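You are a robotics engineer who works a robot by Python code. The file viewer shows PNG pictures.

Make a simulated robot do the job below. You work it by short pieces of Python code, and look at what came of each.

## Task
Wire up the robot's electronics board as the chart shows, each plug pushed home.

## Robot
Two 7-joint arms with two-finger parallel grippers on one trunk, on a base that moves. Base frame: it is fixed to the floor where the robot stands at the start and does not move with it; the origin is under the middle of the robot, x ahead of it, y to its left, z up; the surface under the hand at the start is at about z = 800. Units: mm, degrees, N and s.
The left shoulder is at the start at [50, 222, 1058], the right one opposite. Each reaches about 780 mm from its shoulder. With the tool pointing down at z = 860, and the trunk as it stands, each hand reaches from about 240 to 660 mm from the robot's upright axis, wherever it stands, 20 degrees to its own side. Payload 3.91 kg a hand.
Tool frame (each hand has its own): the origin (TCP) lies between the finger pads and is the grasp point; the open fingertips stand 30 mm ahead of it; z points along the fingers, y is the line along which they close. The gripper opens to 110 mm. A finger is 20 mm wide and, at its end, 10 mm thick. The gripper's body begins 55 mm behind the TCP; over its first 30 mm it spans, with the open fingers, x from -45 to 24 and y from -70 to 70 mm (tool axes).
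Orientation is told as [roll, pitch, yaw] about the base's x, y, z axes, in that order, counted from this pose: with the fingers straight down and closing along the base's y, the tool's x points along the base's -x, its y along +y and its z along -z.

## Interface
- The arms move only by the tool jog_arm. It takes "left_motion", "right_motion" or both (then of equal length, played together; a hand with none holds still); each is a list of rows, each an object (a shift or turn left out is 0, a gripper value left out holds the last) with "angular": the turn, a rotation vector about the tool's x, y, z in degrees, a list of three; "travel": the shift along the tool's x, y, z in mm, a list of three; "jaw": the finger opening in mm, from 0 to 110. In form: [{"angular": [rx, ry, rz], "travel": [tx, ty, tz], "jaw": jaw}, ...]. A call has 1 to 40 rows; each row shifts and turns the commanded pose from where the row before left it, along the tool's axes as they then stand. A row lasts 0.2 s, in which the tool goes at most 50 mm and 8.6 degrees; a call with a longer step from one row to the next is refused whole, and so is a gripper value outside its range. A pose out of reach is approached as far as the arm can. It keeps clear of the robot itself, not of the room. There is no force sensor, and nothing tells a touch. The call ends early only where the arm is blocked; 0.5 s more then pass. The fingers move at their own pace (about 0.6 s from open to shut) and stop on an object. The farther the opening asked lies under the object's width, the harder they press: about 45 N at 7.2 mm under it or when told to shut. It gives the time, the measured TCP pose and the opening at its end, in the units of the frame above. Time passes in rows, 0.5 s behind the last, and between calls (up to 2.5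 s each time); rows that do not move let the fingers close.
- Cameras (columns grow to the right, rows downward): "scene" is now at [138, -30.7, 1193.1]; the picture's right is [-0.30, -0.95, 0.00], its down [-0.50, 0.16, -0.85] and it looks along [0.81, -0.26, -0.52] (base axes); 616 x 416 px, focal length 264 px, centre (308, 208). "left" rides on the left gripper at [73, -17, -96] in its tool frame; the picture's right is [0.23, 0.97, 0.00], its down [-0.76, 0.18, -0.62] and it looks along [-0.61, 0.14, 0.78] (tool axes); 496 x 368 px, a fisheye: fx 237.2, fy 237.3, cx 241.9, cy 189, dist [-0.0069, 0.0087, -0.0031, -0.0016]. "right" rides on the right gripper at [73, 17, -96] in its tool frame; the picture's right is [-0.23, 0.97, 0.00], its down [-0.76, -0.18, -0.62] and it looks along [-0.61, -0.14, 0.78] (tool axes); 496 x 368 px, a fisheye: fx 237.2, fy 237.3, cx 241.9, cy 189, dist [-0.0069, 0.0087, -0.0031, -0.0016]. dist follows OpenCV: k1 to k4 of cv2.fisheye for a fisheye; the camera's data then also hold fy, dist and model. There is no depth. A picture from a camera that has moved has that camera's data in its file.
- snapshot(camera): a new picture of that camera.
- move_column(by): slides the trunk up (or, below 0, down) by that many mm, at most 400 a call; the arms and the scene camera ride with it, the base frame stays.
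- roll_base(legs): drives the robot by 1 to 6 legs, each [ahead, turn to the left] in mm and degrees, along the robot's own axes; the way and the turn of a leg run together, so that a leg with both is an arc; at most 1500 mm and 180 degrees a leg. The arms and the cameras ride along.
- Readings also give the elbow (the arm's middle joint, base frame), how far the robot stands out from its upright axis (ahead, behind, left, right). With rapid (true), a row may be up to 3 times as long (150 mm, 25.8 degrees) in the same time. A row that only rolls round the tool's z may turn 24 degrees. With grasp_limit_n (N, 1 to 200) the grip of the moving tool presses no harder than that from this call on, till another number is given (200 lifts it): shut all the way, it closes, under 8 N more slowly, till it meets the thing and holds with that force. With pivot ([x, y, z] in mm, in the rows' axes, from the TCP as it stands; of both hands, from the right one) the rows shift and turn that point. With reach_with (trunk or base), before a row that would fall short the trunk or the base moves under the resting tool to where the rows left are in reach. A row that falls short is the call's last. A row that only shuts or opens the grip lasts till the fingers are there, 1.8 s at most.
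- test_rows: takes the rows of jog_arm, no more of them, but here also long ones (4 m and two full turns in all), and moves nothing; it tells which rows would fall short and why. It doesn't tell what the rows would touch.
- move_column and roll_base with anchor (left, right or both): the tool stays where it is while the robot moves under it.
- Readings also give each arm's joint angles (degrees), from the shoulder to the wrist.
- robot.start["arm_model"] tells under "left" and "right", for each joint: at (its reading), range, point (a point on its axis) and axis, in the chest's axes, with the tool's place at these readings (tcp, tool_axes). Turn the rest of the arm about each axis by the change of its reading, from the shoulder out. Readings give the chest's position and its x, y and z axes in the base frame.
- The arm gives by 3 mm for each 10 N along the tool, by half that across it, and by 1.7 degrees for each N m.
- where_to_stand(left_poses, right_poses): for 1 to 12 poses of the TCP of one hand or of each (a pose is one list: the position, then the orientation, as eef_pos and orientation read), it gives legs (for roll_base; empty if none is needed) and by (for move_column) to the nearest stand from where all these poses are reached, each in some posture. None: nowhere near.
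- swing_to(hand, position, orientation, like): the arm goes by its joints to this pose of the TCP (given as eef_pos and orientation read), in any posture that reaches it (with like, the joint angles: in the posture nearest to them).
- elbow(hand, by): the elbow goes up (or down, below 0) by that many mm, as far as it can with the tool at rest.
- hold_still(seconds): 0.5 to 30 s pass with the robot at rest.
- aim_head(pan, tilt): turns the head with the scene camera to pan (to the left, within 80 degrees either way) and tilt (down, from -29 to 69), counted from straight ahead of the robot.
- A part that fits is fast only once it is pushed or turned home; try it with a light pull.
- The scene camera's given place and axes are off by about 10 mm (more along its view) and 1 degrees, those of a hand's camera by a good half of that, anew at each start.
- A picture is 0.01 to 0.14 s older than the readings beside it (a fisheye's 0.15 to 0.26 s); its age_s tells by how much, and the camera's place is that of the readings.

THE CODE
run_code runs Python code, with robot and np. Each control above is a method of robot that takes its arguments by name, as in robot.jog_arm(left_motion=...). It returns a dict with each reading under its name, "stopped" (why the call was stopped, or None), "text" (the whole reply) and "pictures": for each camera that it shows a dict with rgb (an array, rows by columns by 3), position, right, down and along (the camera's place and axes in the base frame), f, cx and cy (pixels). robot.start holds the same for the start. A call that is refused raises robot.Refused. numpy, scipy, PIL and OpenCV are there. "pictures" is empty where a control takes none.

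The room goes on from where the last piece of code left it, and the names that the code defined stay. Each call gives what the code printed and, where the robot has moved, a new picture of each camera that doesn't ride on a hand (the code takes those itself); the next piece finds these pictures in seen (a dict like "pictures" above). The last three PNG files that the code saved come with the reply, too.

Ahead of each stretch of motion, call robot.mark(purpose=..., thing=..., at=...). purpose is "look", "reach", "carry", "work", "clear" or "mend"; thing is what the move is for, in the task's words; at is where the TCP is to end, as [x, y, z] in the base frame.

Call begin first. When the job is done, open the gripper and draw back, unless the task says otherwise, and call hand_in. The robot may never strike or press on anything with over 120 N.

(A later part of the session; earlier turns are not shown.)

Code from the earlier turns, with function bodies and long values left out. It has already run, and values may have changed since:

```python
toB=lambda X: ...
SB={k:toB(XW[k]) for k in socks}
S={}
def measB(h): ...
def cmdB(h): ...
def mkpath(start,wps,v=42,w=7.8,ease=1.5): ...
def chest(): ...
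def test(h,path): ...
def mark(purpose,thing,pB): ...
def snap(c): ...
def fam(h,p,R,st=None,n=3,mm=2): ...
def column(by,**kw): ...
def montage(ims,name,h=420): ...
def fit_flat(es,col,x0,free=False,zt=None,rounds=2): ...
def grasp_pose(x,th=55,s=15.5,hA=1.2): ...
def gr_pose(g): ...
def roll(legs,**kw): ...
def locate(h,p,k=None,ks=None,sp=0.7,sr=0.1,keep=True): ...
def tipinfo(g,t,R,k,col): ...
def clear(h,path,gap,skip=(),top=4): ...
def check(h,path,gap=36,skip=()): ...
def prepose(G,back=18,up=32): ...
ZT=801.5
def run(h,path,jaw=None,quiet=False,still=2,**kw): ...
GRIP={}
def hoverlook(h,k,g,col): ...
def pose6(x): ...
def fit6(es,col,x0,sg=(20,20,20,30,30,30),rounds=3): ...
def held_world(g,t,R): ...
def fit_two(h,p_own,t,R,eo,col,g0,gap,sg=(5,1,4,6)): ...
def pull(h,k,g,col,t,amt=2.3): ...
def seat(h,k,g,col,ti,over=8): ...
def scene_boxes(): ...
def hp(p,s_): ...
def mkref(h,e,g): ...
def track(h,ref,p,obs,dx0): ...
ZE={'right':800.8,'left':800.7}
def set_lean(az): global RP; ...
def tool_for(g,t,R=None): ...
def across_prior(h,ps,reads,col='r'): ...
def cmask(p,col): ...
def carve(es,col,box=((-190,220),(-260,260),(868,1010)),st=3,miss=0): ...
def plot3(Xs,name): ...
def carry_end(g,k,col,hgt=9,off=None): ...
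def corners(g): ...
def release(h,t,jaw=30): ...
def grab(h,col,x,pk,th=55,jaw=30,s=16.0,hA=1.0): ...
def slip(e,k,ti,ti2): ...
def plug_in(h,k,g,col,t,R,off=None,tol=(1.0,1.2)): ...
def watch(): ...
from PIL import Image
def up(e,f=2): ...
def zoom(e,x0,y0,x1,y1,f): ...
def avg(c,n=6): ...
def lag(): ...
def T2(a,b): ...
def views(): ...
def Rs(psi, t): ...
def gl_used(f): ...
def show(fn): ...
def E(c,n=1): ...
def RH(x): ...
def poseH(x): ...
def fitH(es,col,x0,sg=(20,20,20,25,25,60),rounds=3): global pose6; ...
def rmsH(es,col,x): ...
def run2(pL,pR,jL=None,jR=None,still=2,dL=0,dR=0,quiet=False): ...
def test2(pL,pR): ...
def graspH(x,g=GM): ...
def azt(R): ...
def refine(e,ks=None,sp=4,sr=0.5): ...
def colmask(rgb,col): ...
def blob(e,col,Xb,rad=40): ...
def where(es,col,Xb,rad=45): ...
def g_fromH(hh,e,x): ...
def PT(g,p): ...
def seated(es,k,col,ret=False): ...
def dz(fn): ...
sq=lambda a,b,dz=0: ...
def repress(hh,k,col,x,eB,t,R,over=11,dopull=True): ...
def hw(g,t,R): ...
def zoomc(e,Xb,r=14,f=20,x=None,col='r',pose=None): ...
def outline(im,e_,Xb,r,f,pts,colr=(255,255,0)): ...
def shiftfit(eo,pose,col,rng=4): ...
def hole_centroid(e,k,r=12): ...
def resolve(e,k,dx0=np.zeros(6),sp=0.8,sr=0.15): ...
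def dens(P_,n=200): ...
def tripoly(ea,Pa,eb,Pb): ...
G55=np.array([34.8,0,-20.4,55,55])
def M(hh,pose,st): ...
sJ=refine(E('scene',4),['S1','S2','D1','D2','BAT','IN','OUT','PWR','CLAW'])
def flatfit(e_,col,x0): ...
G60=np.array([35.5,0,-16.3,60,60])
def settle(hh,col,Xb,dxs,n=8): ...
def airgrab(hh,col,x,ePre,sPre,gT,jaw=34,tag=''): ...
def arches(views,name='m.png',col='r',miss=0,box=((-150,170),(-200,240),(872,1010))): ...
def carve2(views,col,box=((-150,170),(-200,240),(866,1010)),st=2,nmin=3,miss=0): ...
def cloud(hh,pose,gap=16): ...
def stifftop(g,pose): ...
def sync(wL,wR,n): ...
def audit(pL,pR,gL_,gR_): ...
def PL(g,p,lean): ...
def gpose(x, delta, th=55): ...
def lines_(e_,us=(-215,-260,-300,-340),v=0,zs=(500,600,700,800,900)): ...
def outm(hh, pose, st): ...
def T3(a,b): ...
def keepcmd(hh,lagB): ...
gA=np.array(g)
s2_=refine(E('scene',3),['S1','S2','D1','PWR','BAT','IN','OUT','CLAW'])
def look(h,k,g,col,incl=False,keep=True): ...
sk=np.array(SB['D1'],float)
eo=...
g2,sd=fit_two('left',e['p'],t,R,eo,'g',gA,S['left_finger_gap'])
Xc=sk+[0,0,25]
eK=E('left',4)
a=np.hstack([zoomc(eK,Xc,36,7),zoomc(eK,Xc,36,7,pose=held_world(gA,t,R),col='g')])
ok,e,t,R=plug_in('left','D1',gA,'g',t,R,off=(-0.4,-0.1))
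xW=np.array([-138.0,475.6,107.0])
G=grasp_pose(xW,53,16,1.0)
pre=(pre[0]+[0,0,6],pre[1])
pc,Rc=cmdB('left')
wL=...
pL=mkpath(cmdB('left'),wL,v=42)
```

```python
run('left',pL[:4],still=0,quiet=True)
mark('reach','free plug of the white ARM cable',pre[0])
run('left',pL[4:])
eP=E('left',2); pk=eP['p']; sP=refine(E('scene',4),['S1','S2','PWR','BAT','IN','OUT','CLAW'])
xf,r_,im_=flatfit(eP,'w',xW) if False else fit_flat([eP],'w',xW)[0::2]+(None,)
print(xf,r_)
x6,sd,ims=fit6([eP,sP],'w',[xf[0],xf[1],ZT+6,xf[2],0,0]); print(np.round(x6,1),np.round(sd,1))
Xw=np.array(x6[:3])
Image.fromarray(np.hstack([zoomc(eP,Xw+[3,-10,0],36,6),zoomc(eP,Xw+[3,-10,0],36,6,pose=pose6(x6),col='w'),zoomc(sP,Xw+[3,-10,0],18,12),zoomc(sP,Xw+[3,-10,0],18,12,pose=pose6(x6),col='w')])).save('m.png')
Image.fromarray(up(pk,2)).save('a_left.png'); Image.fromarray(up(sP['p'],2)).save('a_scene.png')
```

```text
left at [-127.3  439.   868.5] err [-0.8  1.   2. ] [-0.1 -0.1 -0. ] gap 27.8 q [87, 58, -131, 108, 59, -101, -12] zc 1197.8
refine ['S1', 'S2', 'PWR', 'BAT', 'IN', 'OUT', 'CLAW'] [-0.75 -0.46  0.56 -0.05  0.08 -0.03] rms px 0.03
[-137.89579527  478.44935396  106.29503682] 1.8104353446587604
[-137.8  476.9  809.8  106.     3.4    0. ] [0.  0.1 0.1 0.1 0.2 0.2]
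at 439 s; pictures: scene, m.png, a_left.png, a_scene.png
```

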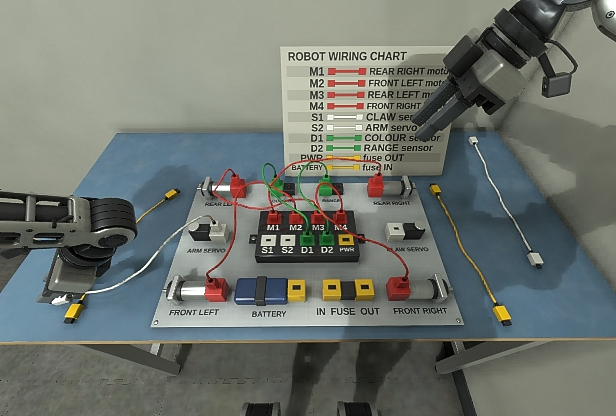

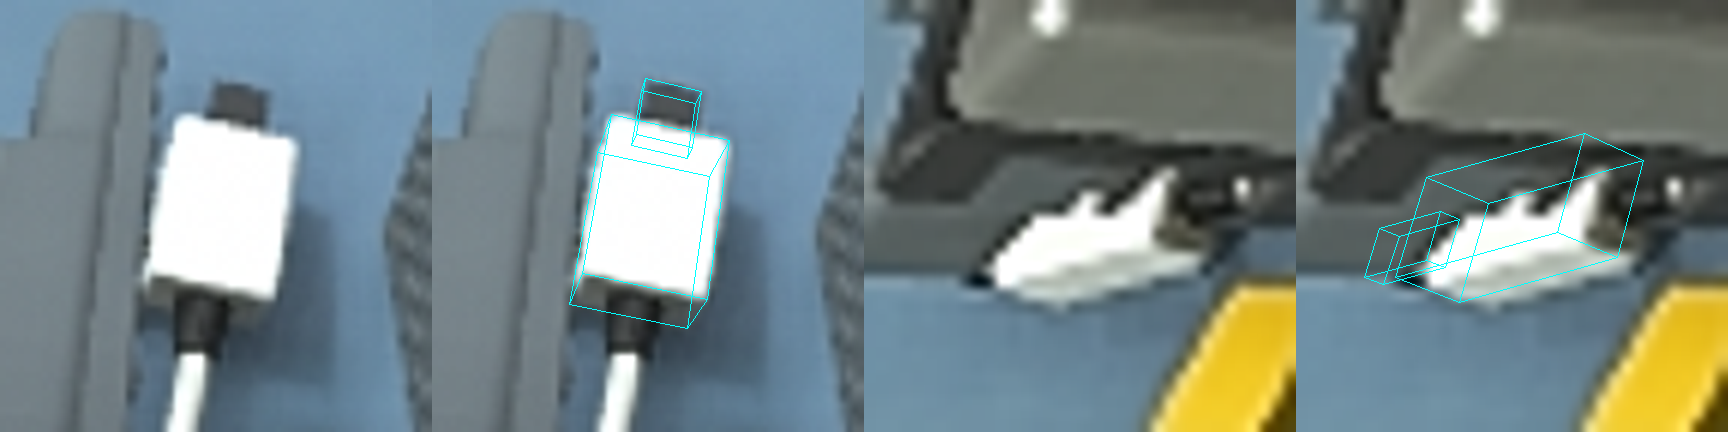

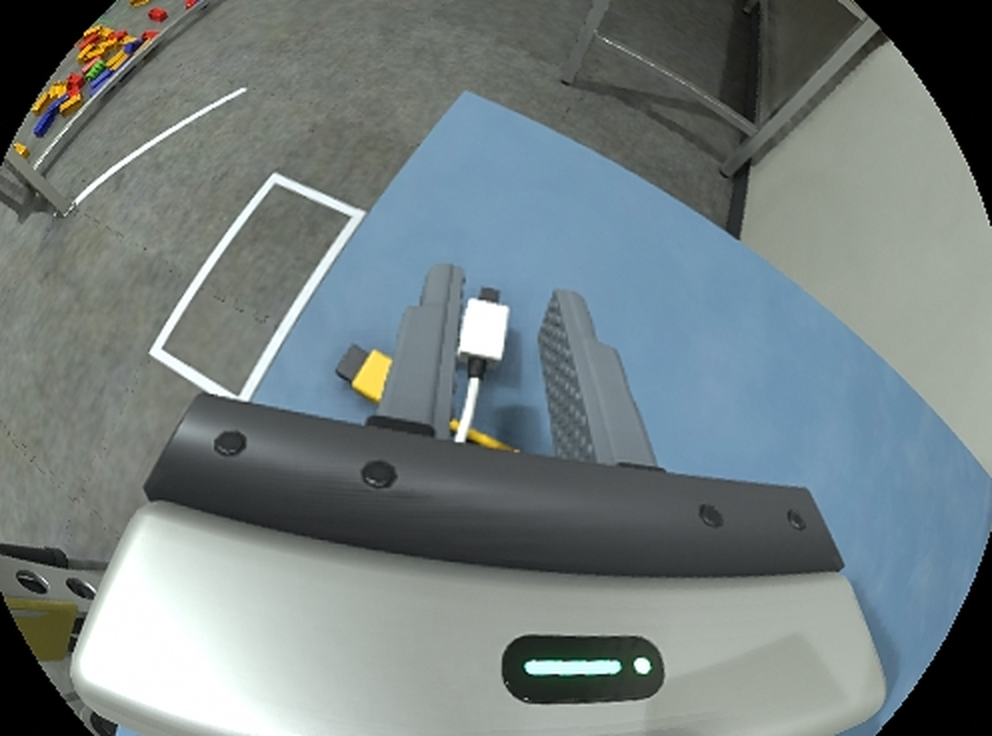

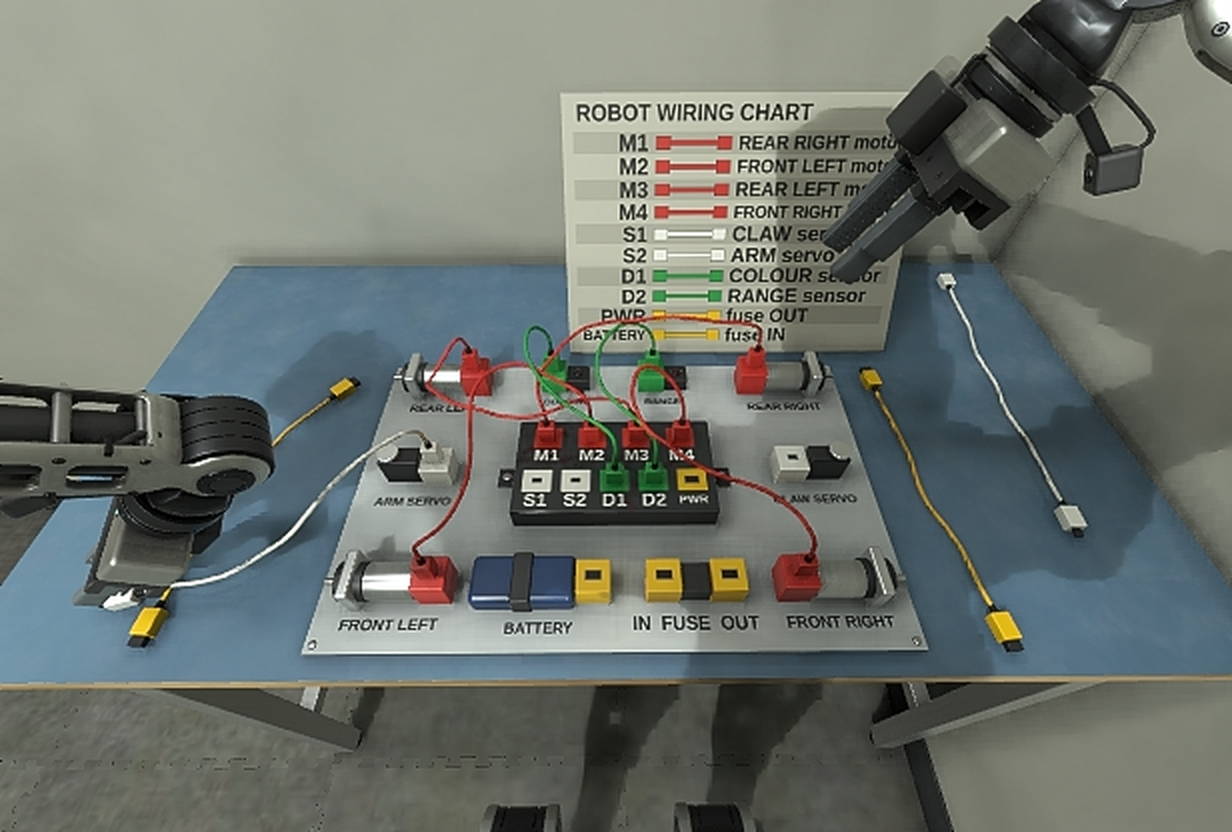

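```python
for es_ in ([eP],[eP,s2_],[eP,s2_,sJ],[s2_]):
    x6,sd,ims=fit6(es_,'w',[xf[0],xf[1],ZT+6,xf[2],5,0],sg=(20,20,20 if len(es_)>1 else 0.3,30,30,30)); print(np.round(x6,1),np.round(sd,1))
x6,sd,ims=fit6([eP,s2_],'w',[xf[0],xf[1],ZT+6,xf[2],5,0])
Image.fromarray(np.hstack([zoomc(eP,Xw+[3,-10,0],36,6,pose=pose6(x6),col='w'),zoomc(s2_,Xw+[3,-10,0],18,12),zoomc(s2_,Xw+[3,-10,0],18,12,pose=pose6(x6),col='w')])).save('m.png')
dz(across_prior); print(ZE)
```

```text
[-138.   480.4  803.6  106.7   -2.     3.6] [0.  0.1 0.2 0.1 0.3 0.3]
[-137.9  480.   804.1  106.6   -0.9    2.8] [0.  0.1 0.1 0.1 0.2 0.2]
[-137.9  480.   803.7  106.8   -0.7    2.6] [0.  0.  0.1 0.1 0.2 0.2]
[-141.4  464.6  818.6  105.9    3.    -2.9] [0.3 0.7 0.7 0.3 0.3 0.6]
across_prior: np .mean ps get_iter p swap2 build_list0 swap2 get_iter for_iter(to L2) =>p; toolB h, p call2 0 [] 2 [] list_append2 jump_backward(to L1) end_for ; swap2 =>p; list reads call1 + call1 =>z; ZE h [] DIM col [] 2 [] 2 / + z - RET; swap2 ; swap2 =>p; reraise0

{'right': 800.8, 'left': 800.7}
at 439 s; pictures: m.png
```

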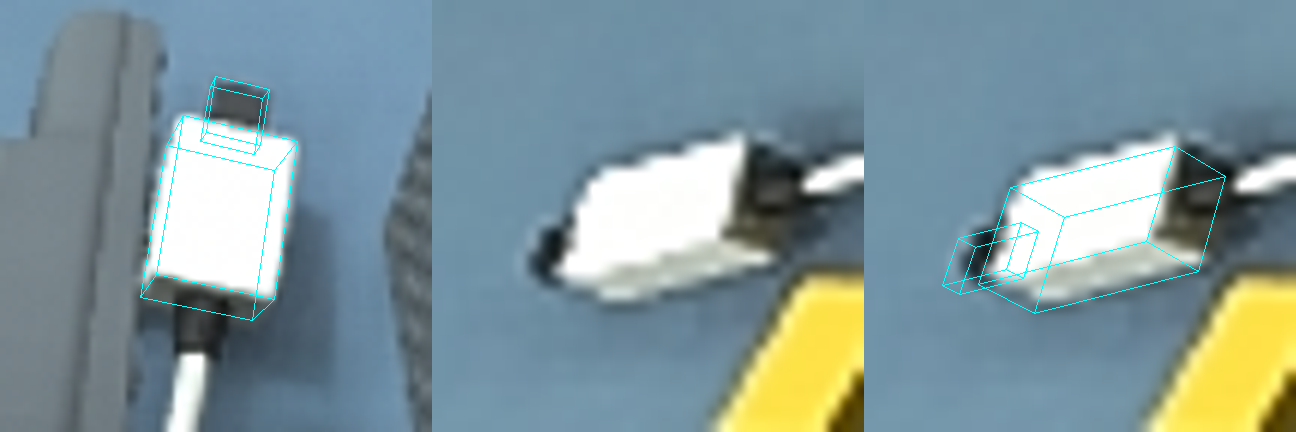

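```python
h='left'
mark('reach','free plug of the white ARM cable',grasp_pose(xf,53,16,1.0)[0])
g=grab('left','w',xf,pk,53,28,16.0,1.0); print(g)
```

```text
every row is in reach [('finger', 'table', 2.0, 0), ('body', 'table', 25.2, 0), ('body', 'FLm', 45.1, 0)]
left at [-130.   445.7  828.6] err [-2.1  1.3  1.1] [ 0.1 -0.2  0. ] gap 27.8 q [78, 56, -128, 102, 55, -97, -12] zc 1199.9
before [ 33.22   0.66 -22.2   53.04  53.04] yaw err 0.4
gap 15.6 None
held [ 33.6    0.09 -22.4   53.04  53.04]
[ 33.59671328   0.09172845 -22.39853312  53.03821639  53.03821639]
at 441 s; pictures: scene, a.png
```

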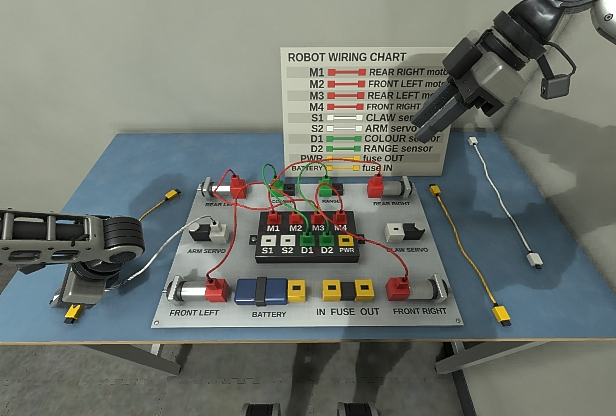

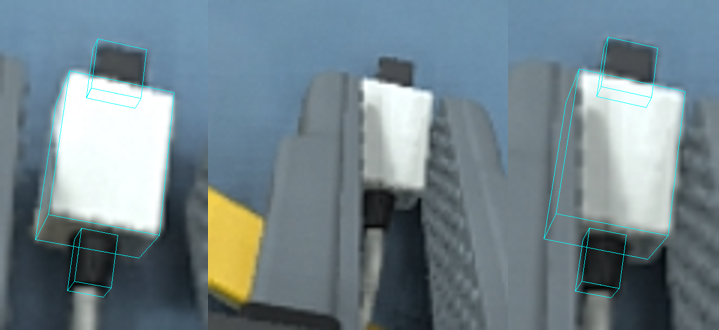

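```python
gA=np.array(g); set_lean(0); sk=np.array(SB['S2'],float)
pa,Ra=cmdB('left')
w1=[(pa+[0,0,28],Ra),(np.array([-135,415,965.]),Rs(-72,-15)),PL(gA,(-125,270,1040),-65)]
p1=mkpath((pa,Ra),w1,v=32); check('left',p1,gap=16)
anchor=np.array(SB['ARM'])+[0,0,56]
print([int(np.linalg.norm(stifftop(gA,a)-anchor)) for a in p1])
if test('left',p1).startswith('every'):
    mark('carry','white plug for S2',PT(gA,sk+[0,0,18])[0])
    run('left',p1)
    eL2,t,R=locate('left',snap('left'),'S1',ks=['S1','S2','PWR','BAT','IN','OUT'])
    sG=refine(E('scene',4),['S1','S2','BAT','IN','OUT','PWR','CLAW'])
    g3,sd=fit_two('left',eL2['p'],t,R,sG,'w',gA,S['left_finger_gap']); print(list(eL2['obs']),np.round(gA,2),np.round(g3,2),np.round(sd,2))
    Xc=toB(hw(g3,t,R)[0])+[0,0,10]
    Image.fromarray(np.hstack([zoomc(sG,Xc,16,14),zoomc(sG,Xc,16,14,pose=hw(gA,t,R),col='w'),zoomc(sG,Xc,16,14,pose=hw(g3,t,R),col='w')])).save('m.png')
```

```text
15 rows; margin 11 | every row is in reach | [('finger', 'table', 12.8, 0), ('body', 'table', 35.9, 0), ('body', 'FLm', 47.8, 0), ('wrist', 'FLm', 53.0, 0)]
[273, 267, 258, 252, 246, 243, 241, 240, 239, 239, 240, 242, 245, 248, 250]
left at [-136.3  291.3 1075.4] err [-1.8  1.   1.8] [-0.2  0.2 -0. ] gap 15.6 q [113, 106, -102, 134, 115, -72, -38] zc 1198.6
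refine ['S1', 'S2', 'BAT', 'IN', 'OUT', 'PWR', 'CLAW'] [-1.   -0.1   0.53 -0.02  0.11 -0.05] rms px 0.03
['S1', 'S2', 'BAT', 'IN'] [ 33.6    0.09 -22.4   53.04  53.04] [ 33.12   0.21 -22.84  55.31  53.04] [0.05 0.05 0.05 0.11]
at 444 s; pictures: scene, m.png
```

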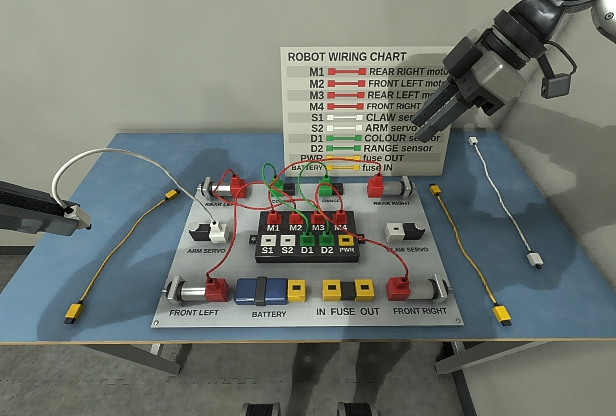

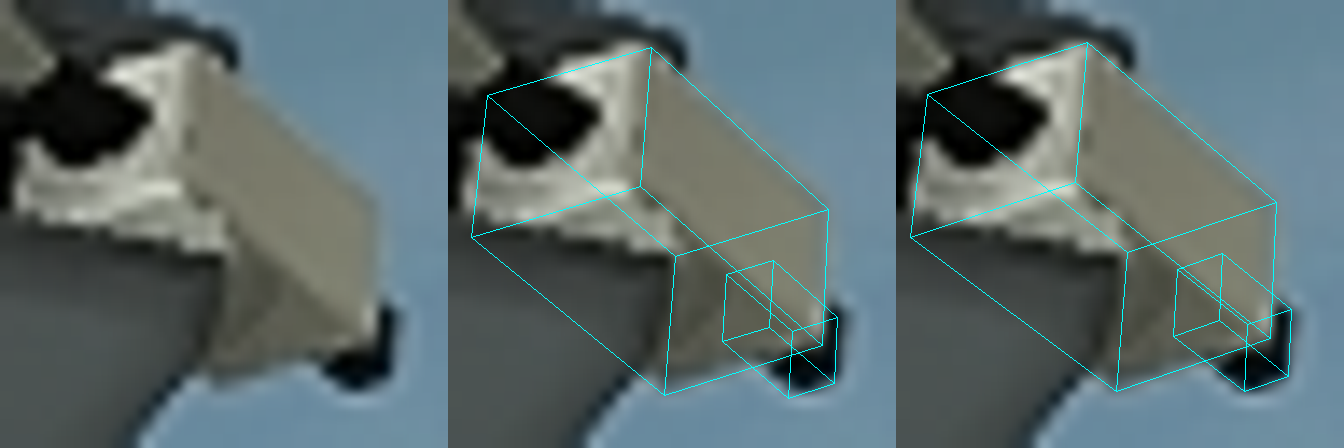

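```python
gA=np.array([33.3,0.15,-22.7,54.6,53.04]); GRIP['left']['g']=gA
offL=np.array([-2.2,0,2.3])
w2=[PL(gA,(-95,150,1030),-32),PL(gA,(-48,60,965),-4),PL(gA,(-32,42,890),0),PL(gA,sk+[0,0,8.8+9],0)]
w2=[(p_-offL,R_) for p_,R_ in w2]
p2=mkpath(cmdB('left'),w2,v=27); check('left',p2,gap=16,skip=('S2',))
if test('left',p2).startswith('every'):
    mark('carry','white plug for S2',w2[-1][0])
    run('left',p2)
    h='left'; set_lean(0)
    e,t,R,ti=hoverlook('left','S2',gA,'w')
    eo=E('right',3)
    Image.fromarray(np.hstack([up(e['p'],2)[:560,100:860],up(eo['p'],2)[:560,100:860]])).save('m2.png')
```

```text
dp: no ik at 4
16 rows; margin -99 | left hand would fall short: row 3, 4, 5, 6, 7, 8, 9, 10, 11, 12, 13, 14 (row 3: joint 4 at its end (1 is at the shoulder); short by 7.0 mm and 2.0 degrees; another posture of the arm reaches the last pose; with reach_with the robo | [('finger', 'plugD1', 13.8, 15), ('finger', 'hub', 19.7, 15), ('finger', 'plugM2', 42.0, 15), ('finger', 'plugM1', 42.4, 15)]
at 444 s; pictures: scene
```

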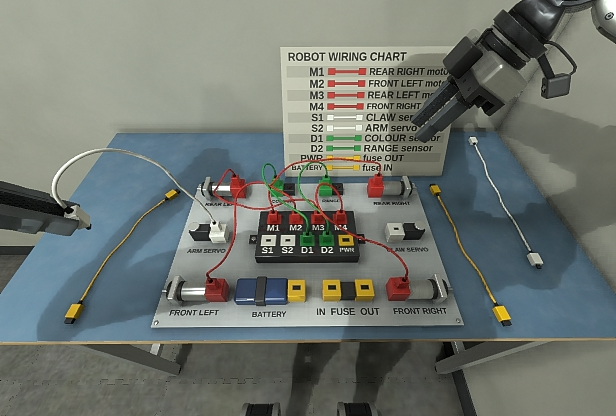

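```python
def PS(g,p,psi,tl):
    R_=Rs(psi,tl); return np.array(p,float)-R_@gr_pose(g)[0],R_
for mids in ([((-70,170,1010),-55,25),((-42,75,960),-22,25)],[((-55,170,1005),-55,20),((-38,70,955),-15,22)]):
    w2=[PS(gA,*m_) for m_ in mids]+[PL(gA,(-32,43,890),0),PL(gA,sk+[0,0,8.8+9],0)]
    w2=[(p_-offL,R_) for p_,R_ in w2]
    p2=mkpath(cmdB('left'),w2,v=27); check('left',p2,gap=16,skip=('S2',))
    if test('left',p2).startswith('every'): break
if test('left',p2).startswith('every'):
    mark('carry','white plug for S2',w2[-1][0])
    run('left',p2)
    h='left'; set_lean(0)
    e,t,R,ti=hoverlook('left','S2',gA,'w')
    eo=E('right',3)
    Image.fromarray(np.hstack([up(e['p'],2)[:560,100:860],up(eo['p'],2)[:560,100:860]])).save('m2.png')
```

```text
dp: broken at 2 of 16
16 rows; margin -98 | every row is in reach | [('finger', 'plugD1', 13.8, 15), ('finger', 'hub', 19.7, 15), ('finger', 'plugM2', 42.0, 15), ('finger', 'plugM1', 42.4, 15)]
left at [-48.3  43.5 888.4] err [-1.7  3.5  1.4] [-0.1 -0.3 -0.1] gap 15.6 q [83, 19, -118, 120, 33, -81, 116] zc 1203.0
 tip [0.78 2.68 7.26] rot [-0.1 -0.3 -0.1] n 4 trk -1 lag [-1.6  2.8  0.5]
  seen ['CLAW', 'PWR', 'S2', 'S1']
at 449 s; pictures: scene, a.png, m2.png
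```

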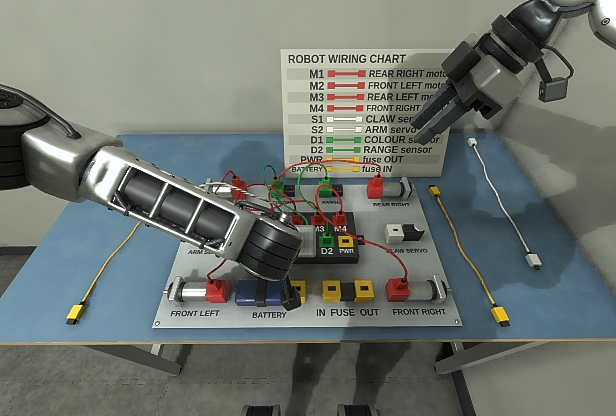

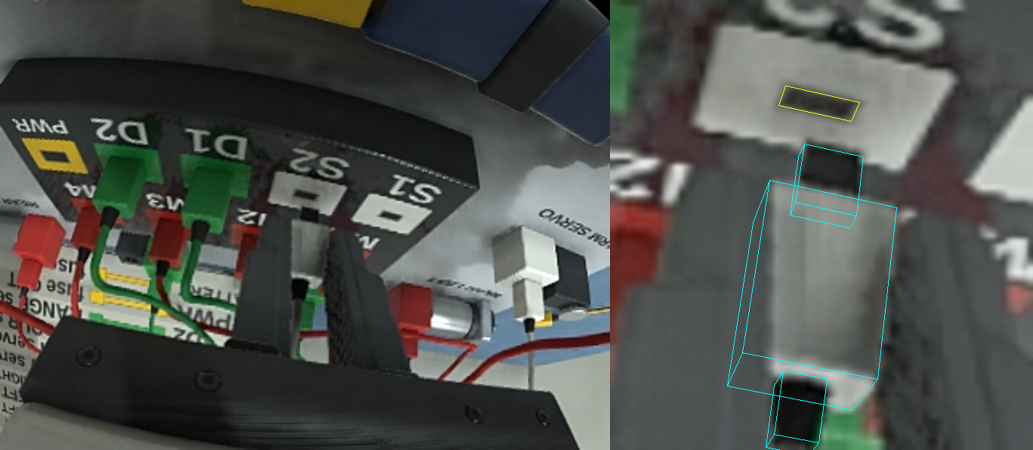

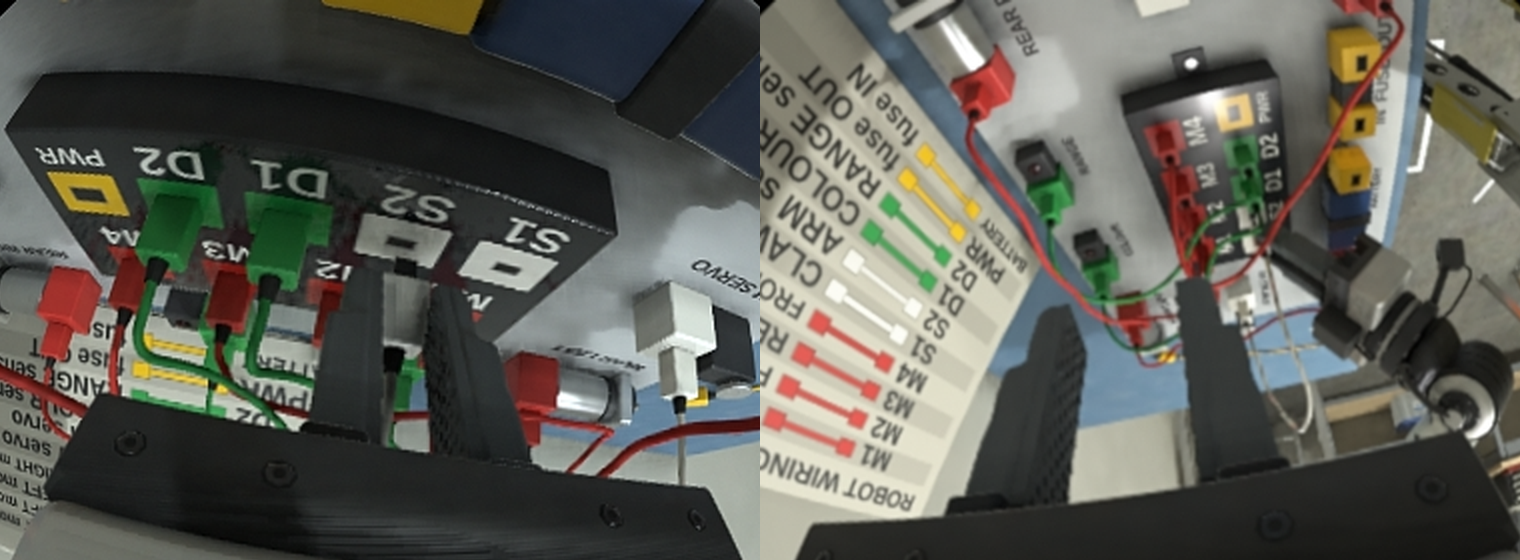

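```python
e,t,R,ti=look('left','S2',gA,'w',incl=True)
ok,e,t,R=plug_in('left','S2',gA,'w',t,R,off=(0,-0.1),tol=(0.9,1.0))
print(ok)
```

```text
tip [0.78 2.68 7.25] rot [-0.1 -0.3 -0.1] n 4 trk -1 lag [-1.6  2.8  0.4]
 tip [-0.22 -1.48  4.45] rot [-0.1  0.2 -0.1] n 3 trk 0.91 lag [-1.7  1.6  2.7]
 tip [-0.25 -0.45  3.3 ] rot [-0.1  0.2 -0.2] n 3 trk 0.91 lag [-1.9  1.3  2.9]
 tip [ 0.56 -0.32 -2.42] rot [ 0.  -0.2  0. ] n 3 trk 0.86 lag [-1.7  0.9  4.8]
 tip [ 0.68 -0.32 -8.9 ] rot [ 0.1 -0.8  0.1] n 3 trk 0.77 lag [-2.   0.8 10.5]
 tip [ 0.54 -0.34 -8.84] rot [ 0.   0.2 -0.1] n 3 trk 0.82 lag [-1.3  0.9  1. ]
 slip -0.01
OK
True
at 454 s; pictures: scene, a.png
```

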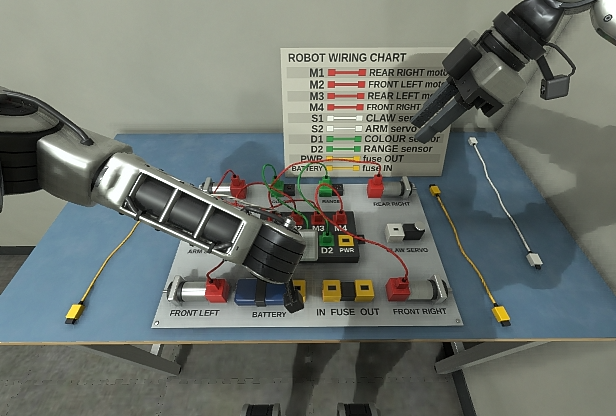

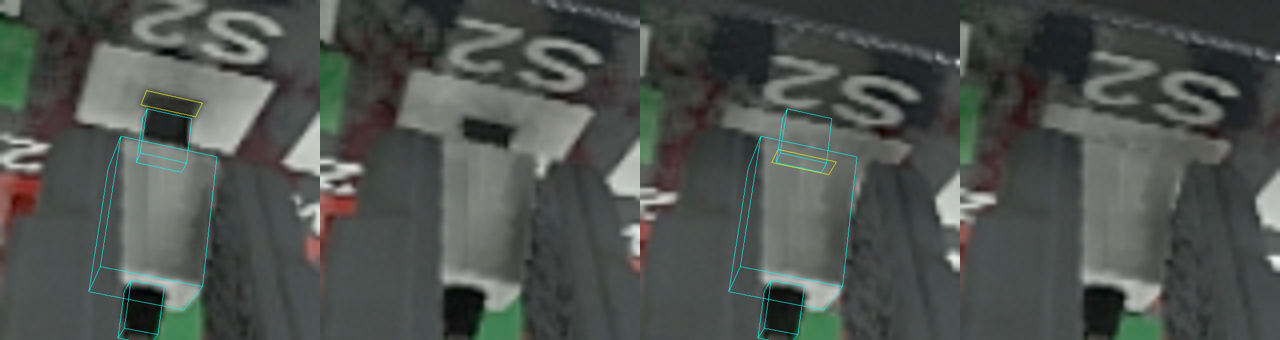

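```python
tS2=t.copy()
sQ=refine(E('scene',4),['PWR','IN','OUT','CLAW','BAT'])
xW1,sd,r_,im1=fit_flat([sP],'w',(-68,-478,180)); print('W1 near',xW1,r_)
xW1f,sd,r_,im2=fit_flat([sP],'w',(350,-505,0)); print('W1 far',xW1f,r_)
xY1,r_,im3=flatfit(sP,'y',(-180,-356,185)); print('Y1 near',xY1,r_)
xY1f,r_,im4=flatfit(sP,'y',(150,-328,5)); print('Y1 far',xY1f,r_)
xY2,r_,im5=flatfit(sP,'y',(-169,427,178)); print('Y2 near',xY2,r_)
montage(im1+im2+im3+im4+im5,'m.png',220)
G39=np.array([39,0,-21,55,55.])
poses={'W1 near':('right',grasp_pose(xW1,55,20,1.0)),'W1 near50':('right',grasp_pose(xW1,50,20,1.0)),'Y1 near':('right',grasp_pose(xY1,55,16,1.0)),'Y1 far':('right',grasp_pose(xY1f,55,16,1.0)),'Y2 near':('left',grasp_pose(xY2,55,16,1.0)),
 'CLAW180':('right',PL(G39,SB['CLAW'],180)),'CLAW180up':('right',PL(G39,np.array(SB['CLAW'])+[0,0,90],180)),'S1 l':('left',PL(G60,SB['S1'],0)),
 'PWR l':('left',PL(G60,SB['PWR'],0)),'PWR r':('right',PL(G55,SB['PWR'],0)),'OUT l':('left',PL(G60,SB['OUT'],0)),'OUT r':('right',PL(G55,SB['OUT'],0)),
 'IN r':('right',PL(G60,SB['IN'],0)),'BAT r':('right',PL(G60,SB['BAT'],0)),'IN l':('left',PL(G55,SB['IN'],0)),'BAT l':('left',PL(G55,SB['BAT'],0)),
 'A top r':('right',(np.array([60,-120,1380.]),Rs(100,38)))}
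sts=[(u_,-1,0,z_) for u_ in (-400,-434,-470) for z_ in (1120,1160,1200,1235)]
print(' '*12,[(s_[0],s_[3]) for s_ in sts])
for n_1,(hh,po) in poses.items(): print(n_1.ljust(12),[M(hh,po,s_) for s_ in sts])
fam('right',*poses['W1 near'][1],st=(-434,-1,0,1160)); print(clear('right',[poses['CLAW180'][1]],16,skip=('CLAW',)))
```

```text
refine ['PWR', 'IN', 'OUT', 'CLAW'] [-0.24  0.05  0.62  0.01  0.06  0.07] rms px 0.02
W1 near [ -70.19777367 -474.69395652  176.53471043] 2.3830976605641925
W1 far [ 346.45933227 -501.83278514   -2.95725683] 2.7268038278192837
Y1 near [-179.0523838  -355.44376908  185.93055724] 2.237771535054151
Y1 far [ 147.3920048  -325.13311729    5.43378129] 1.9661053282897154
Y2 near [-169.68745318  427.863049    176.80634201] 2.421274647880768
             [(-400, 1120), (-400, 1160), (-400, 1200), (-400, 1235), (-434, 1120), (-434, 1160), (-434, 1200), (-434, 1235), (-470, 1120), (-470, 1160), (-470, 1200), (-470, 1235)]
W1 near      [3, -6, -99, -99, -99, -99, -99, -99, -99, -99, -99, -99]
W1 near50    [8, 10, -6, -99, -3, -99, -99, -99, -99, -99, -99, -99]
Y1 near      [15, 17, 19, 22, 12, 16, 18, 20, 11, 14, 17, 18]
Y1 far       [36, 41, 48, 54, 43, 49, 55, 61, 52, 57, 59, 52]
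Y2 near      [11, 14, 18, 19, 10, 13, 16, 18, 9, 11, 14, 14]
CLAW180      [21, 24, 25, 25, 19, 20, 20, 18, 13, 13, 10, -9]
CLAW180up    [17, 19, 21, 23, 13, 16, 19, 20, 9, 12, 13, 13]
S1 l         [10, 13, 18, 22, 16, 19, 23, 28, 23, 26, 30, 34]
PWR l        [21, 21, 22, 23, 23, 23, 23, 24, 24, 24, 24, 23]
PWR r        [8, 11, 16, 21, 14, 17, 22, 26, 20, 24, 28, 32]
OUT l        [8, 10, 11, 13, 12, 13, 14, 16, 15, 16, 17, 18]
OUT r        [-8, -3, 1, 7, -4, 0, 5, 10, 0, 4, 9, 15]
IN r         [1, 5, 9, 14, 5, 8, 13, 18, 10, 13, 17, 22]
BAT r        [13, 16, 19, 20, 16, 19, 23, 24, 20, 23, 27, 27]
IN l         [12, 12, 13, 15, 17, 17, 18, 19, 20, 21, 22, 23]
BAT l        [4, 8, 13, 17, 7, 11, 16, 21, 11, 15, 20, 24]
A top r      [-99, 5, 12, 17, -99, -99, 7, 13, -99, -99, -99, 4]
  none
[('finger', 'CLAWm', -0.6, 0), ('cam', 'plugRR', 25.7, 0), ('finger', 'board', 41.4, 0), ('cam', 'RRb', 44.0, 0)]
at 454 s; pictures: m.png
```

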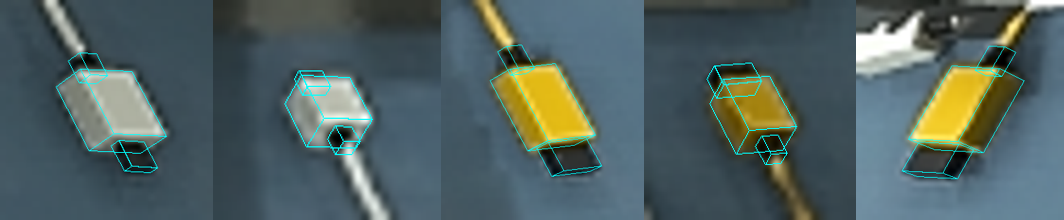

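```python
st1=(-389,-1,0,1145)
for th in (50,53,55): print(th,M('right',grasp_pose(xW1,th,20,1.0),st1),M('right',prepose(grasp_pose(xW1,th,20,1.0)),st1))
h='left'
mark('clear','white plug in S2',cmdB('left')[0]+[-32,8,70])
release('left',tS2,28)
pc,Rc=cmdB('left')
wL=[(pc+[-17,0,24],Rc),(pc+[-34,0,65],Rs(0,30)),(np.array([-85,55,1020.]),Rs(-20,18)),(np.array([-70,150,1120.]),Rs(-65,20)),(np.array([-30,230,1170.]),Rs(-90,30))]
pL=mkpath(cmdB('left'),wL,v=36); check('left',pL,gap=28,skip=('S2','plugS2'))
wR=[(np.array([-30,-350,1060.]),Rs(45,0)),(np.array([-75,-460,985.]),Rs(2,-42))]
pR=mkpath(cmdB('right'),wR,v=36); check('right',pR,gap=30); tt=test2(pL,pR); print(tt)
```

```text
50 10 8
53 8 5
55 6 3
16 rows; margin 13 | every row is in reach | [('finger', 'plugD1', 6.6, 0), ('finger', 'hub', 12.0, 0), ('finger', 'board', 44.0, 0), ('finger', 'plugD2', 46.6, 0)]
16 rows; margin 8 | every row is in reach | [('body', 'wall', 103.3, 15), ('wrist', 'wall', 120.7, 15), ('finger', 'wall', 136.8, 15), ('finger', 'table', 155.5, 15)]
every row is in reach
at 455 s; pictures: scene
```

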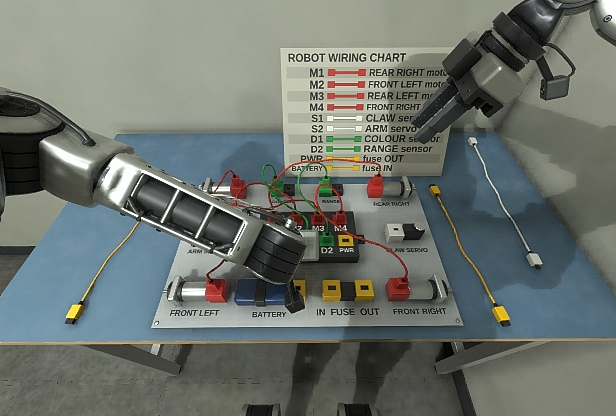

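```python
run2(pL[:4],[],still=0,quiet=True)
mark('reach','white cable for CLAW and S1',wR[-1][0])
run2(pL[4:],pR)
Gw=grasp_pose(xW1,52,20,1.0)
for u_ in (-400,-390,-380,-370):
    print(u_,[(z_,M('right',Gw,(u_,-1,0,z_)),M('right',prepose(Gw),(u_,-1,0,z_))) for z_ in (1130,1150,1170,1185,1200)])
Image.fromarray(up(snap('scene'),2)).save('a_scene.png')
```

```text
left at [ -33.2  232.  1172.9] err [-3.2  2.   2.9] [-0.2 -0.1  0. ] gap 27.7 q [104, 66, -81, 104, 124, -89, -47]
right at [ -72.6 -460.2  985.3] err [ 2.4 -0.2  0.3] [-0.1 -0.1 -0.2] gap 30.5 q [94, 61, -111, 70, 102, -115, 6]
-400 [(1130, 6, 4), (1150, 7, 5), (1170, 4, 5), (1185, -7, 6), (1200, -99, -1)]
-390 [(1130, 7, 5), (1150, 9, 6), (1170, 9, 8), (1185, 7, 8), (1200, -2, 8)]
-380 [(1130, 9, 6), (1150, 9, 7), (1170, 11, 8), (1185, 11, 9), (1200, 8, 10)]
-370 [(1130, 9, 6), (1150, 11, 7), (1170, 12, 10), (1185, 12, 10), (1200, 13, 11)]
at 460 s; pictures: scene, a_scene.png
```

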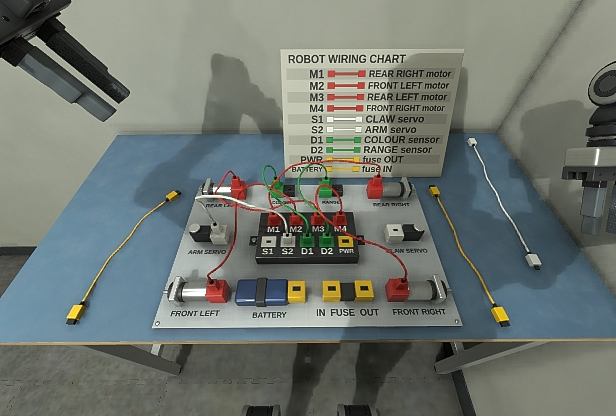

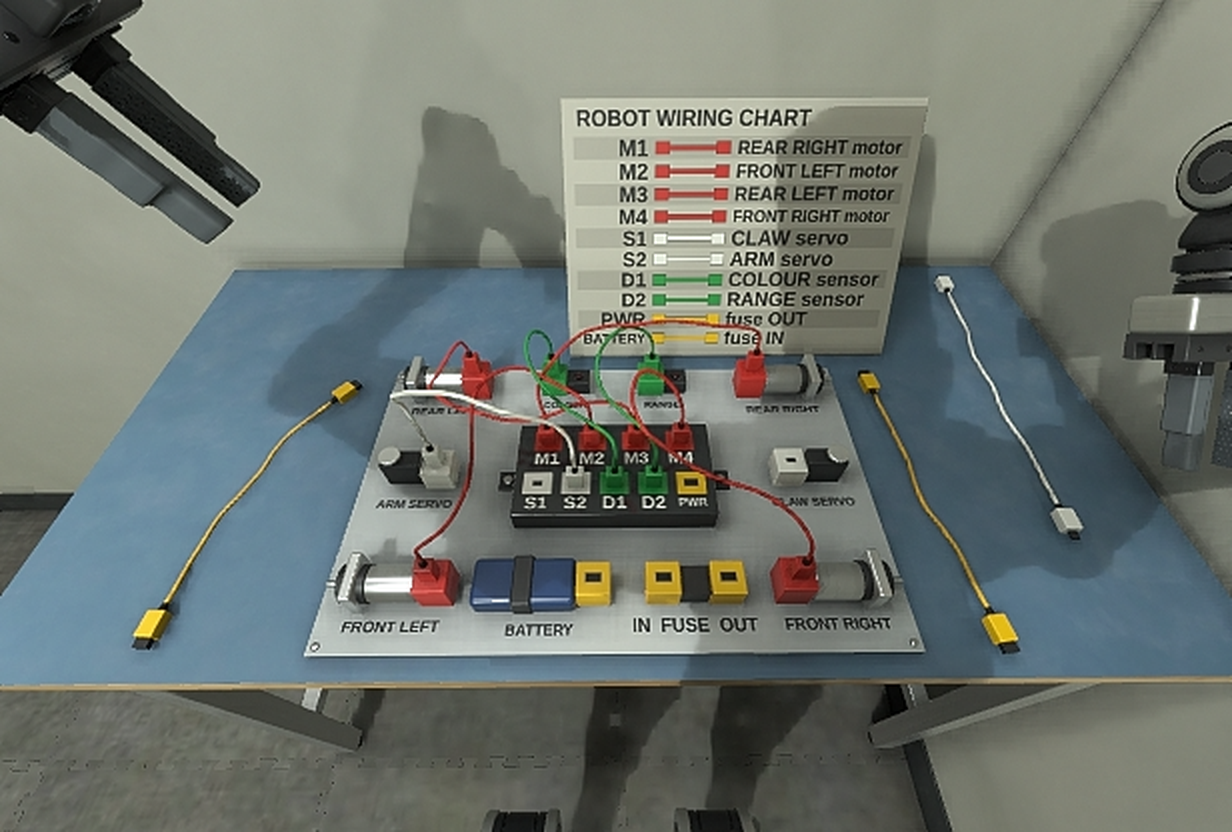

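```python
import inspect
for f in ['grab','prepose','grasp_pose','corrected','roll','column','keepcmd','run','mkpath','check','test','M','Rs','PT','PL','PS']:
    try:
        show(globals()[f])
    except Exception as ex:
        print(f,'ERR',ex)
```

```text
grab ('h', 'col', 'x', 'pk', 'th', 'jaw', 's', 'hA') ('grasp_pose', 'corrected', 'mkpath', 'cmdB', 'test', 'clear', 'print', 'startswith', 'run', 'snap', 'measB', 'fit_flat', 'dict', 'gr_from_flat', 'toolB', 'T', 'np', 'r_', 'ZT', 'round', 'wrap', 'abs', 'montage', 'crop', 'grip', 'across_prior', 'fit_held2', 'S', 'GRIP') [None, 0, (0, 0, 14), 1, 20, ('v',), 3, ('top',), 200, 'every', 2, ('jaw',), ('cam', 'p'), 6, 'before', 'yaw err', 4, 14, 23, (170, 90, 320, 240), 'a.png', 450, 0.2, '_finger_gap', 'held', (190, 110, 290, 220), 330, ('g', 'col', 'pc', 'pg')]
 prepose ('G', 'back', 'up') ('copy', 'np', 'linalg', 'norm') [None, 1, 2, 0, 0.3]
 grasp_pose ('x', 'th', 's', 'hA') ('np', 'array', 'cos', 'radians', 'sin', 'ZT', 'Rtool') [None, 2, 0, 1, 30, 10, True]
 corrected ('h', 'p', 'pose', 'rot') ('offs', 'T') [None, 0, 1]
 roll ('legs',) ('upd', 'robot', 'roll_base', 'float', 'ARM', 'get', 'meas', 'CMD', 'print', 'np', 'round', 'chest') [None, 'legs', 'anchor', 'both', 'roll', 'stopped', 1, ()]
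 column ('by',) ('S', 'upd', 'robot', 'move_column', 'float', 'ARM', 'get', 'meas', 'CMD', 'print') [None, 'chest position', 2, 'by', 'anchor', 'both', 'column', 'stopped', 'trunk travel left (down, up)', ()]
 keepcmd ('hh', 'lagB') ('measB', 'toW', 'Rz', 'yawB', 'CMD') [None]
 run ('h', 'path', 'jaw', 'quiet', 'still') ('_run', 'list') [None, -1]
 mkpath ('start', 'wps', 'v', 'w', 'ease') ('np', 'array', 'float', 'r_', 'cumsum', 'range', 'len', 'max', 'linalg', 'norm', 'ang', 'linspace', 'PchipInterpolator', 'Slerp', 'Rot', 'from_matrix', 'maximum', 'diff', 'degrees', 'inv', 'magnitude', 'int', 'ceil', 'arange', 'minimum', 'sum', 'clip', 'interp', 'as_matrix', 'list', 'zip') [None, 0, 1, 0.001, -1, 600, ('axis',), 1e-09]
 check ('h', 'path', 'gap', 'skip') ('dp', 'test', 'clear', 'print', 'len', 'round', 'startswith') [None, 'rows; margin', '|', 230, 'every', 0, 2]
 test ('h', 'path') ('robot', 'test_rows', 'torows', 'cmdB') [None, '_motion', 40, 'text', ()]
 M ('hh', 'pose', 'st') ('marg0', 'Exception', 'str') [None]
 Rs ('psi', 't') ('Rtool',) [None, 0, False, 180, True]
 PT ('g', 'p') ('tool_for', 'np', 'array', 'float') [None]
 PL ('g', 'p', 'lean') ('set_lean', 'tool_for', 'np', 'array', 'float') [None, 0]
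 PS ('g', 'p', 'psi', 'tl') ('Rs', 'np', 'array', 'float', 'gr_pose') [None, 0]
at 460 s; pictures: none, as the robot has not moved
```

```python
for f in ['grab','grasp_pose','prepose','keepcmd']:
    print('=====',f); dz(globals()[f])
```

```text
===== grab
grab: grasp_pose x, th s, hA call4 =>G; corrected h, pk G call3 =>Gc; mkpath cmdB h call1 Gc 0 [] build_list0 (0, 0, 14) list_extend1 + Gc 1 [] build_tuple2 Gc build_list2 20 ('v',) call3 =>path; test h, path call2 =>t_; clear h, G build_list1 jaw 3 ('top',) call4 =>c; print t_ None 200 binary_slice c call2 ; t_ .startswith 'every' call1 to_bool pop_jump_if_false(to L1) c 0 [] 2 [] 0 compare_op(bool(<)) pop_jump_if_false(to L2) return_const(None) run h, path jaw ('jaw',) call3 ; snap h call1 =>pg; measB h call1 0 [] 2 [] =>z1; fit_flat dict h, pg ('cam', 'p') call2 build_list1 col, x call3 unpack_sequence4 =>xf; =>sd; =>rms; =>im0; gr_from_flat h, pg xf, col call4 =>g0; toolB h, pg call2 unpack_sequence2 =>t; =>R; R .T np .r_ xf None 2 binary_slice ZT 6 + build_tuple2 [] t - @ 1 [] g0 1 store_subscr print 'before' g0 .round 2 call1 'yaw err' round wrap xf 2 [] x 2 [] - call1 1 call2 call4 ; abs g0 1 [] call1 4 compare_op(bool(>)) pop_jump_if_true(to L4) s 14 + g0 0 [] swap2 copy2 compare_op(bool(<)) pop_jump_if_false(to L3) s 23 + compare_op(bool(<)) pop_jump_if_true(to L5) jump_forward(to L4) ; montage crop pg (170, 90, 320, 240) 3 call3 im0 0 [] build_list2 'a.png' 450 call3 ; return_const(None) grip h 0 call2 ; snap h call1 =>pc; across_prior h, pg pc build_list2 z1 measB h call1 0 [] 2 [] build_list2 col call4 g0 2 store_subscr 0.2 g0 1 store_subscr fit_held2 h pc col g0 S h '_finger_gap' + [] call5 unpack_sequence2 =>g; =>im; print 'held' g .round 2 call1 call2 ; montage im0 0 [] crop pc (190, 110, 290, 220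) 4 call3 im build_list3 'a.png' 330 call3 ; dict g col pc pg ('g', 'col', 'pc', 'pg') call4 GRIP h store_subscr g RET;

===== grasp_pose
grasp_pose: np .array np .cos np .radians x 2 [] call1 call1 np .sin np .radians x 2 [] call1 call1 0 build_list3 call1 =>a; np .cos np .radians th call1 call1 np .sin np .radians th call1 call1 =>sn, c; np .array x 0 [] x 1 [] ZT hA + 30 c * + 10 sn * + build_list3 call1 s 30 sn * + 10 c * - a * - Rtool x 2 [] th True call3 build_tuple2 RET;

===== prepose
prepose: G 1 [] None None build_slice2 2 build_tuple2 [] .copy call0 =>a; 0 a 2 store_subscr a np .linalg .norm a call1 /= =>a, G; 0 [] back, a * 0.3 * - 0 0 up build_list3 + G 1 [] build_tuple2 RET;

===== keepcmd
keepcmd: measB hh call1 unpack_sequence2 =>p_, R_; toW p_, lagB - call1 Rz yawB call1 R_ @ build_tuple2 CMD hh store_subscr return_const(None)
at 460 s; pictures: none, as the robot has not moved
```

```python
print(xW1, xY1, xY1f, xY2)
print('chest',chest())
for hh in ['left','right']:
    print(hh, cmdB(hh)[0].round(1), measB(hh)[0].round(1), azt(cmdB(hh)[1]) if 'azt' in globals() else '')
e=E('scene',2)
from PIL import Image
dz(E); dz(M); dz(roll); dz(column)
pg=snap('right')
Image.fromarray(pg['rgb']).save('r.png')
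Image.fromarray(snap('scene')['rgb']).save('s.png')
```

```text
[ -70.19777367 -474.69395652  176.53471043] [-179.0523838  -355.44376908  185.93055724] [ 147.3920048  -325.13311729    5.43378129] [-169.68745318  427.863049    176.80634201]
chest (np.float64(-434.216342561956), np.float64(-1.3441977888529528), np.float64(0.35096517894763046), np.float64(1204.4))
left [ -30.  230. 1170.] [ -33.2  232.  1172.9] (np.float64(-90.0), np.float64(30.0))
right [ -75. -460.  985.] [ -72.6 -460.2  985.3] (np.float64(-178.0), np.float64(42.0))
E: c, n 1 compare_op(bool(==)) pop_jump_if_false(to L1) snap c call1 ('cam', 'p') build_const_key_map2 RET; avg c, n call2 ('cam', 'p') build_const_key_map2 RET;

M: marg0 hh, st build_list2 pose list_extend1 call6 call0 RET; push_exc_info Exception check_exc_match pop_jump_if_false(to L1) =>ex; str ex call1 swap2 pop_except None =>ex; delete_fast(ex) RET; None =>ex; delete_fast(ex) reraise1 reraise0 copy3 pop_except reraise1

roll: upd robot .roll_base () 'legs' legs get_iter a b swap3 build_list0 swap2 get_iter for_iter(to L2) unpack_sequence2 =>a, b; float a call1 float b call1 build_list2 list_append2 jump_backward(to L1) end_for ; swap3 =>b; =>a; build_map1 kw dict_merge1 call1 call1 =>r; ARM get_iter for_iter(to L5) =>h_; kw .get 'anchor' call1 h_ 'both' build_tuple2 contains_op1 pop_jump_if_true(to L4) jump_backward(to L3) meas h_ call1 CMD h_ store_subscr jump_backward(to L3) end_for ; print 'roll' r 'stopped' [] np .round chest call0 1 call2 call3 ; r RET; swap2 ; swap3 =>b; =>a; reraise0

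column: S 'chest position' [] 2 [] =>z0; upd robot .move_column () 'by' float by call1 build_map1 kw dict_merge1 call1 call1 =>r; ARM get_iter for_iter(to L3) =>h; kw .get 'anchor' call1 h 'both' build_tuple2 contains_op1 pop_jump_if_true(to L2) jump_backward(to L1) meas h call1 CMD h store_subscr jump_backward(to L1) end_for ; print 'column' r 'stopped' [] S 'chest position' [] S 'trunk travel left (down, up)' [] call4 ; r RET;
at 460 s; pictures: r.png, s.png
```

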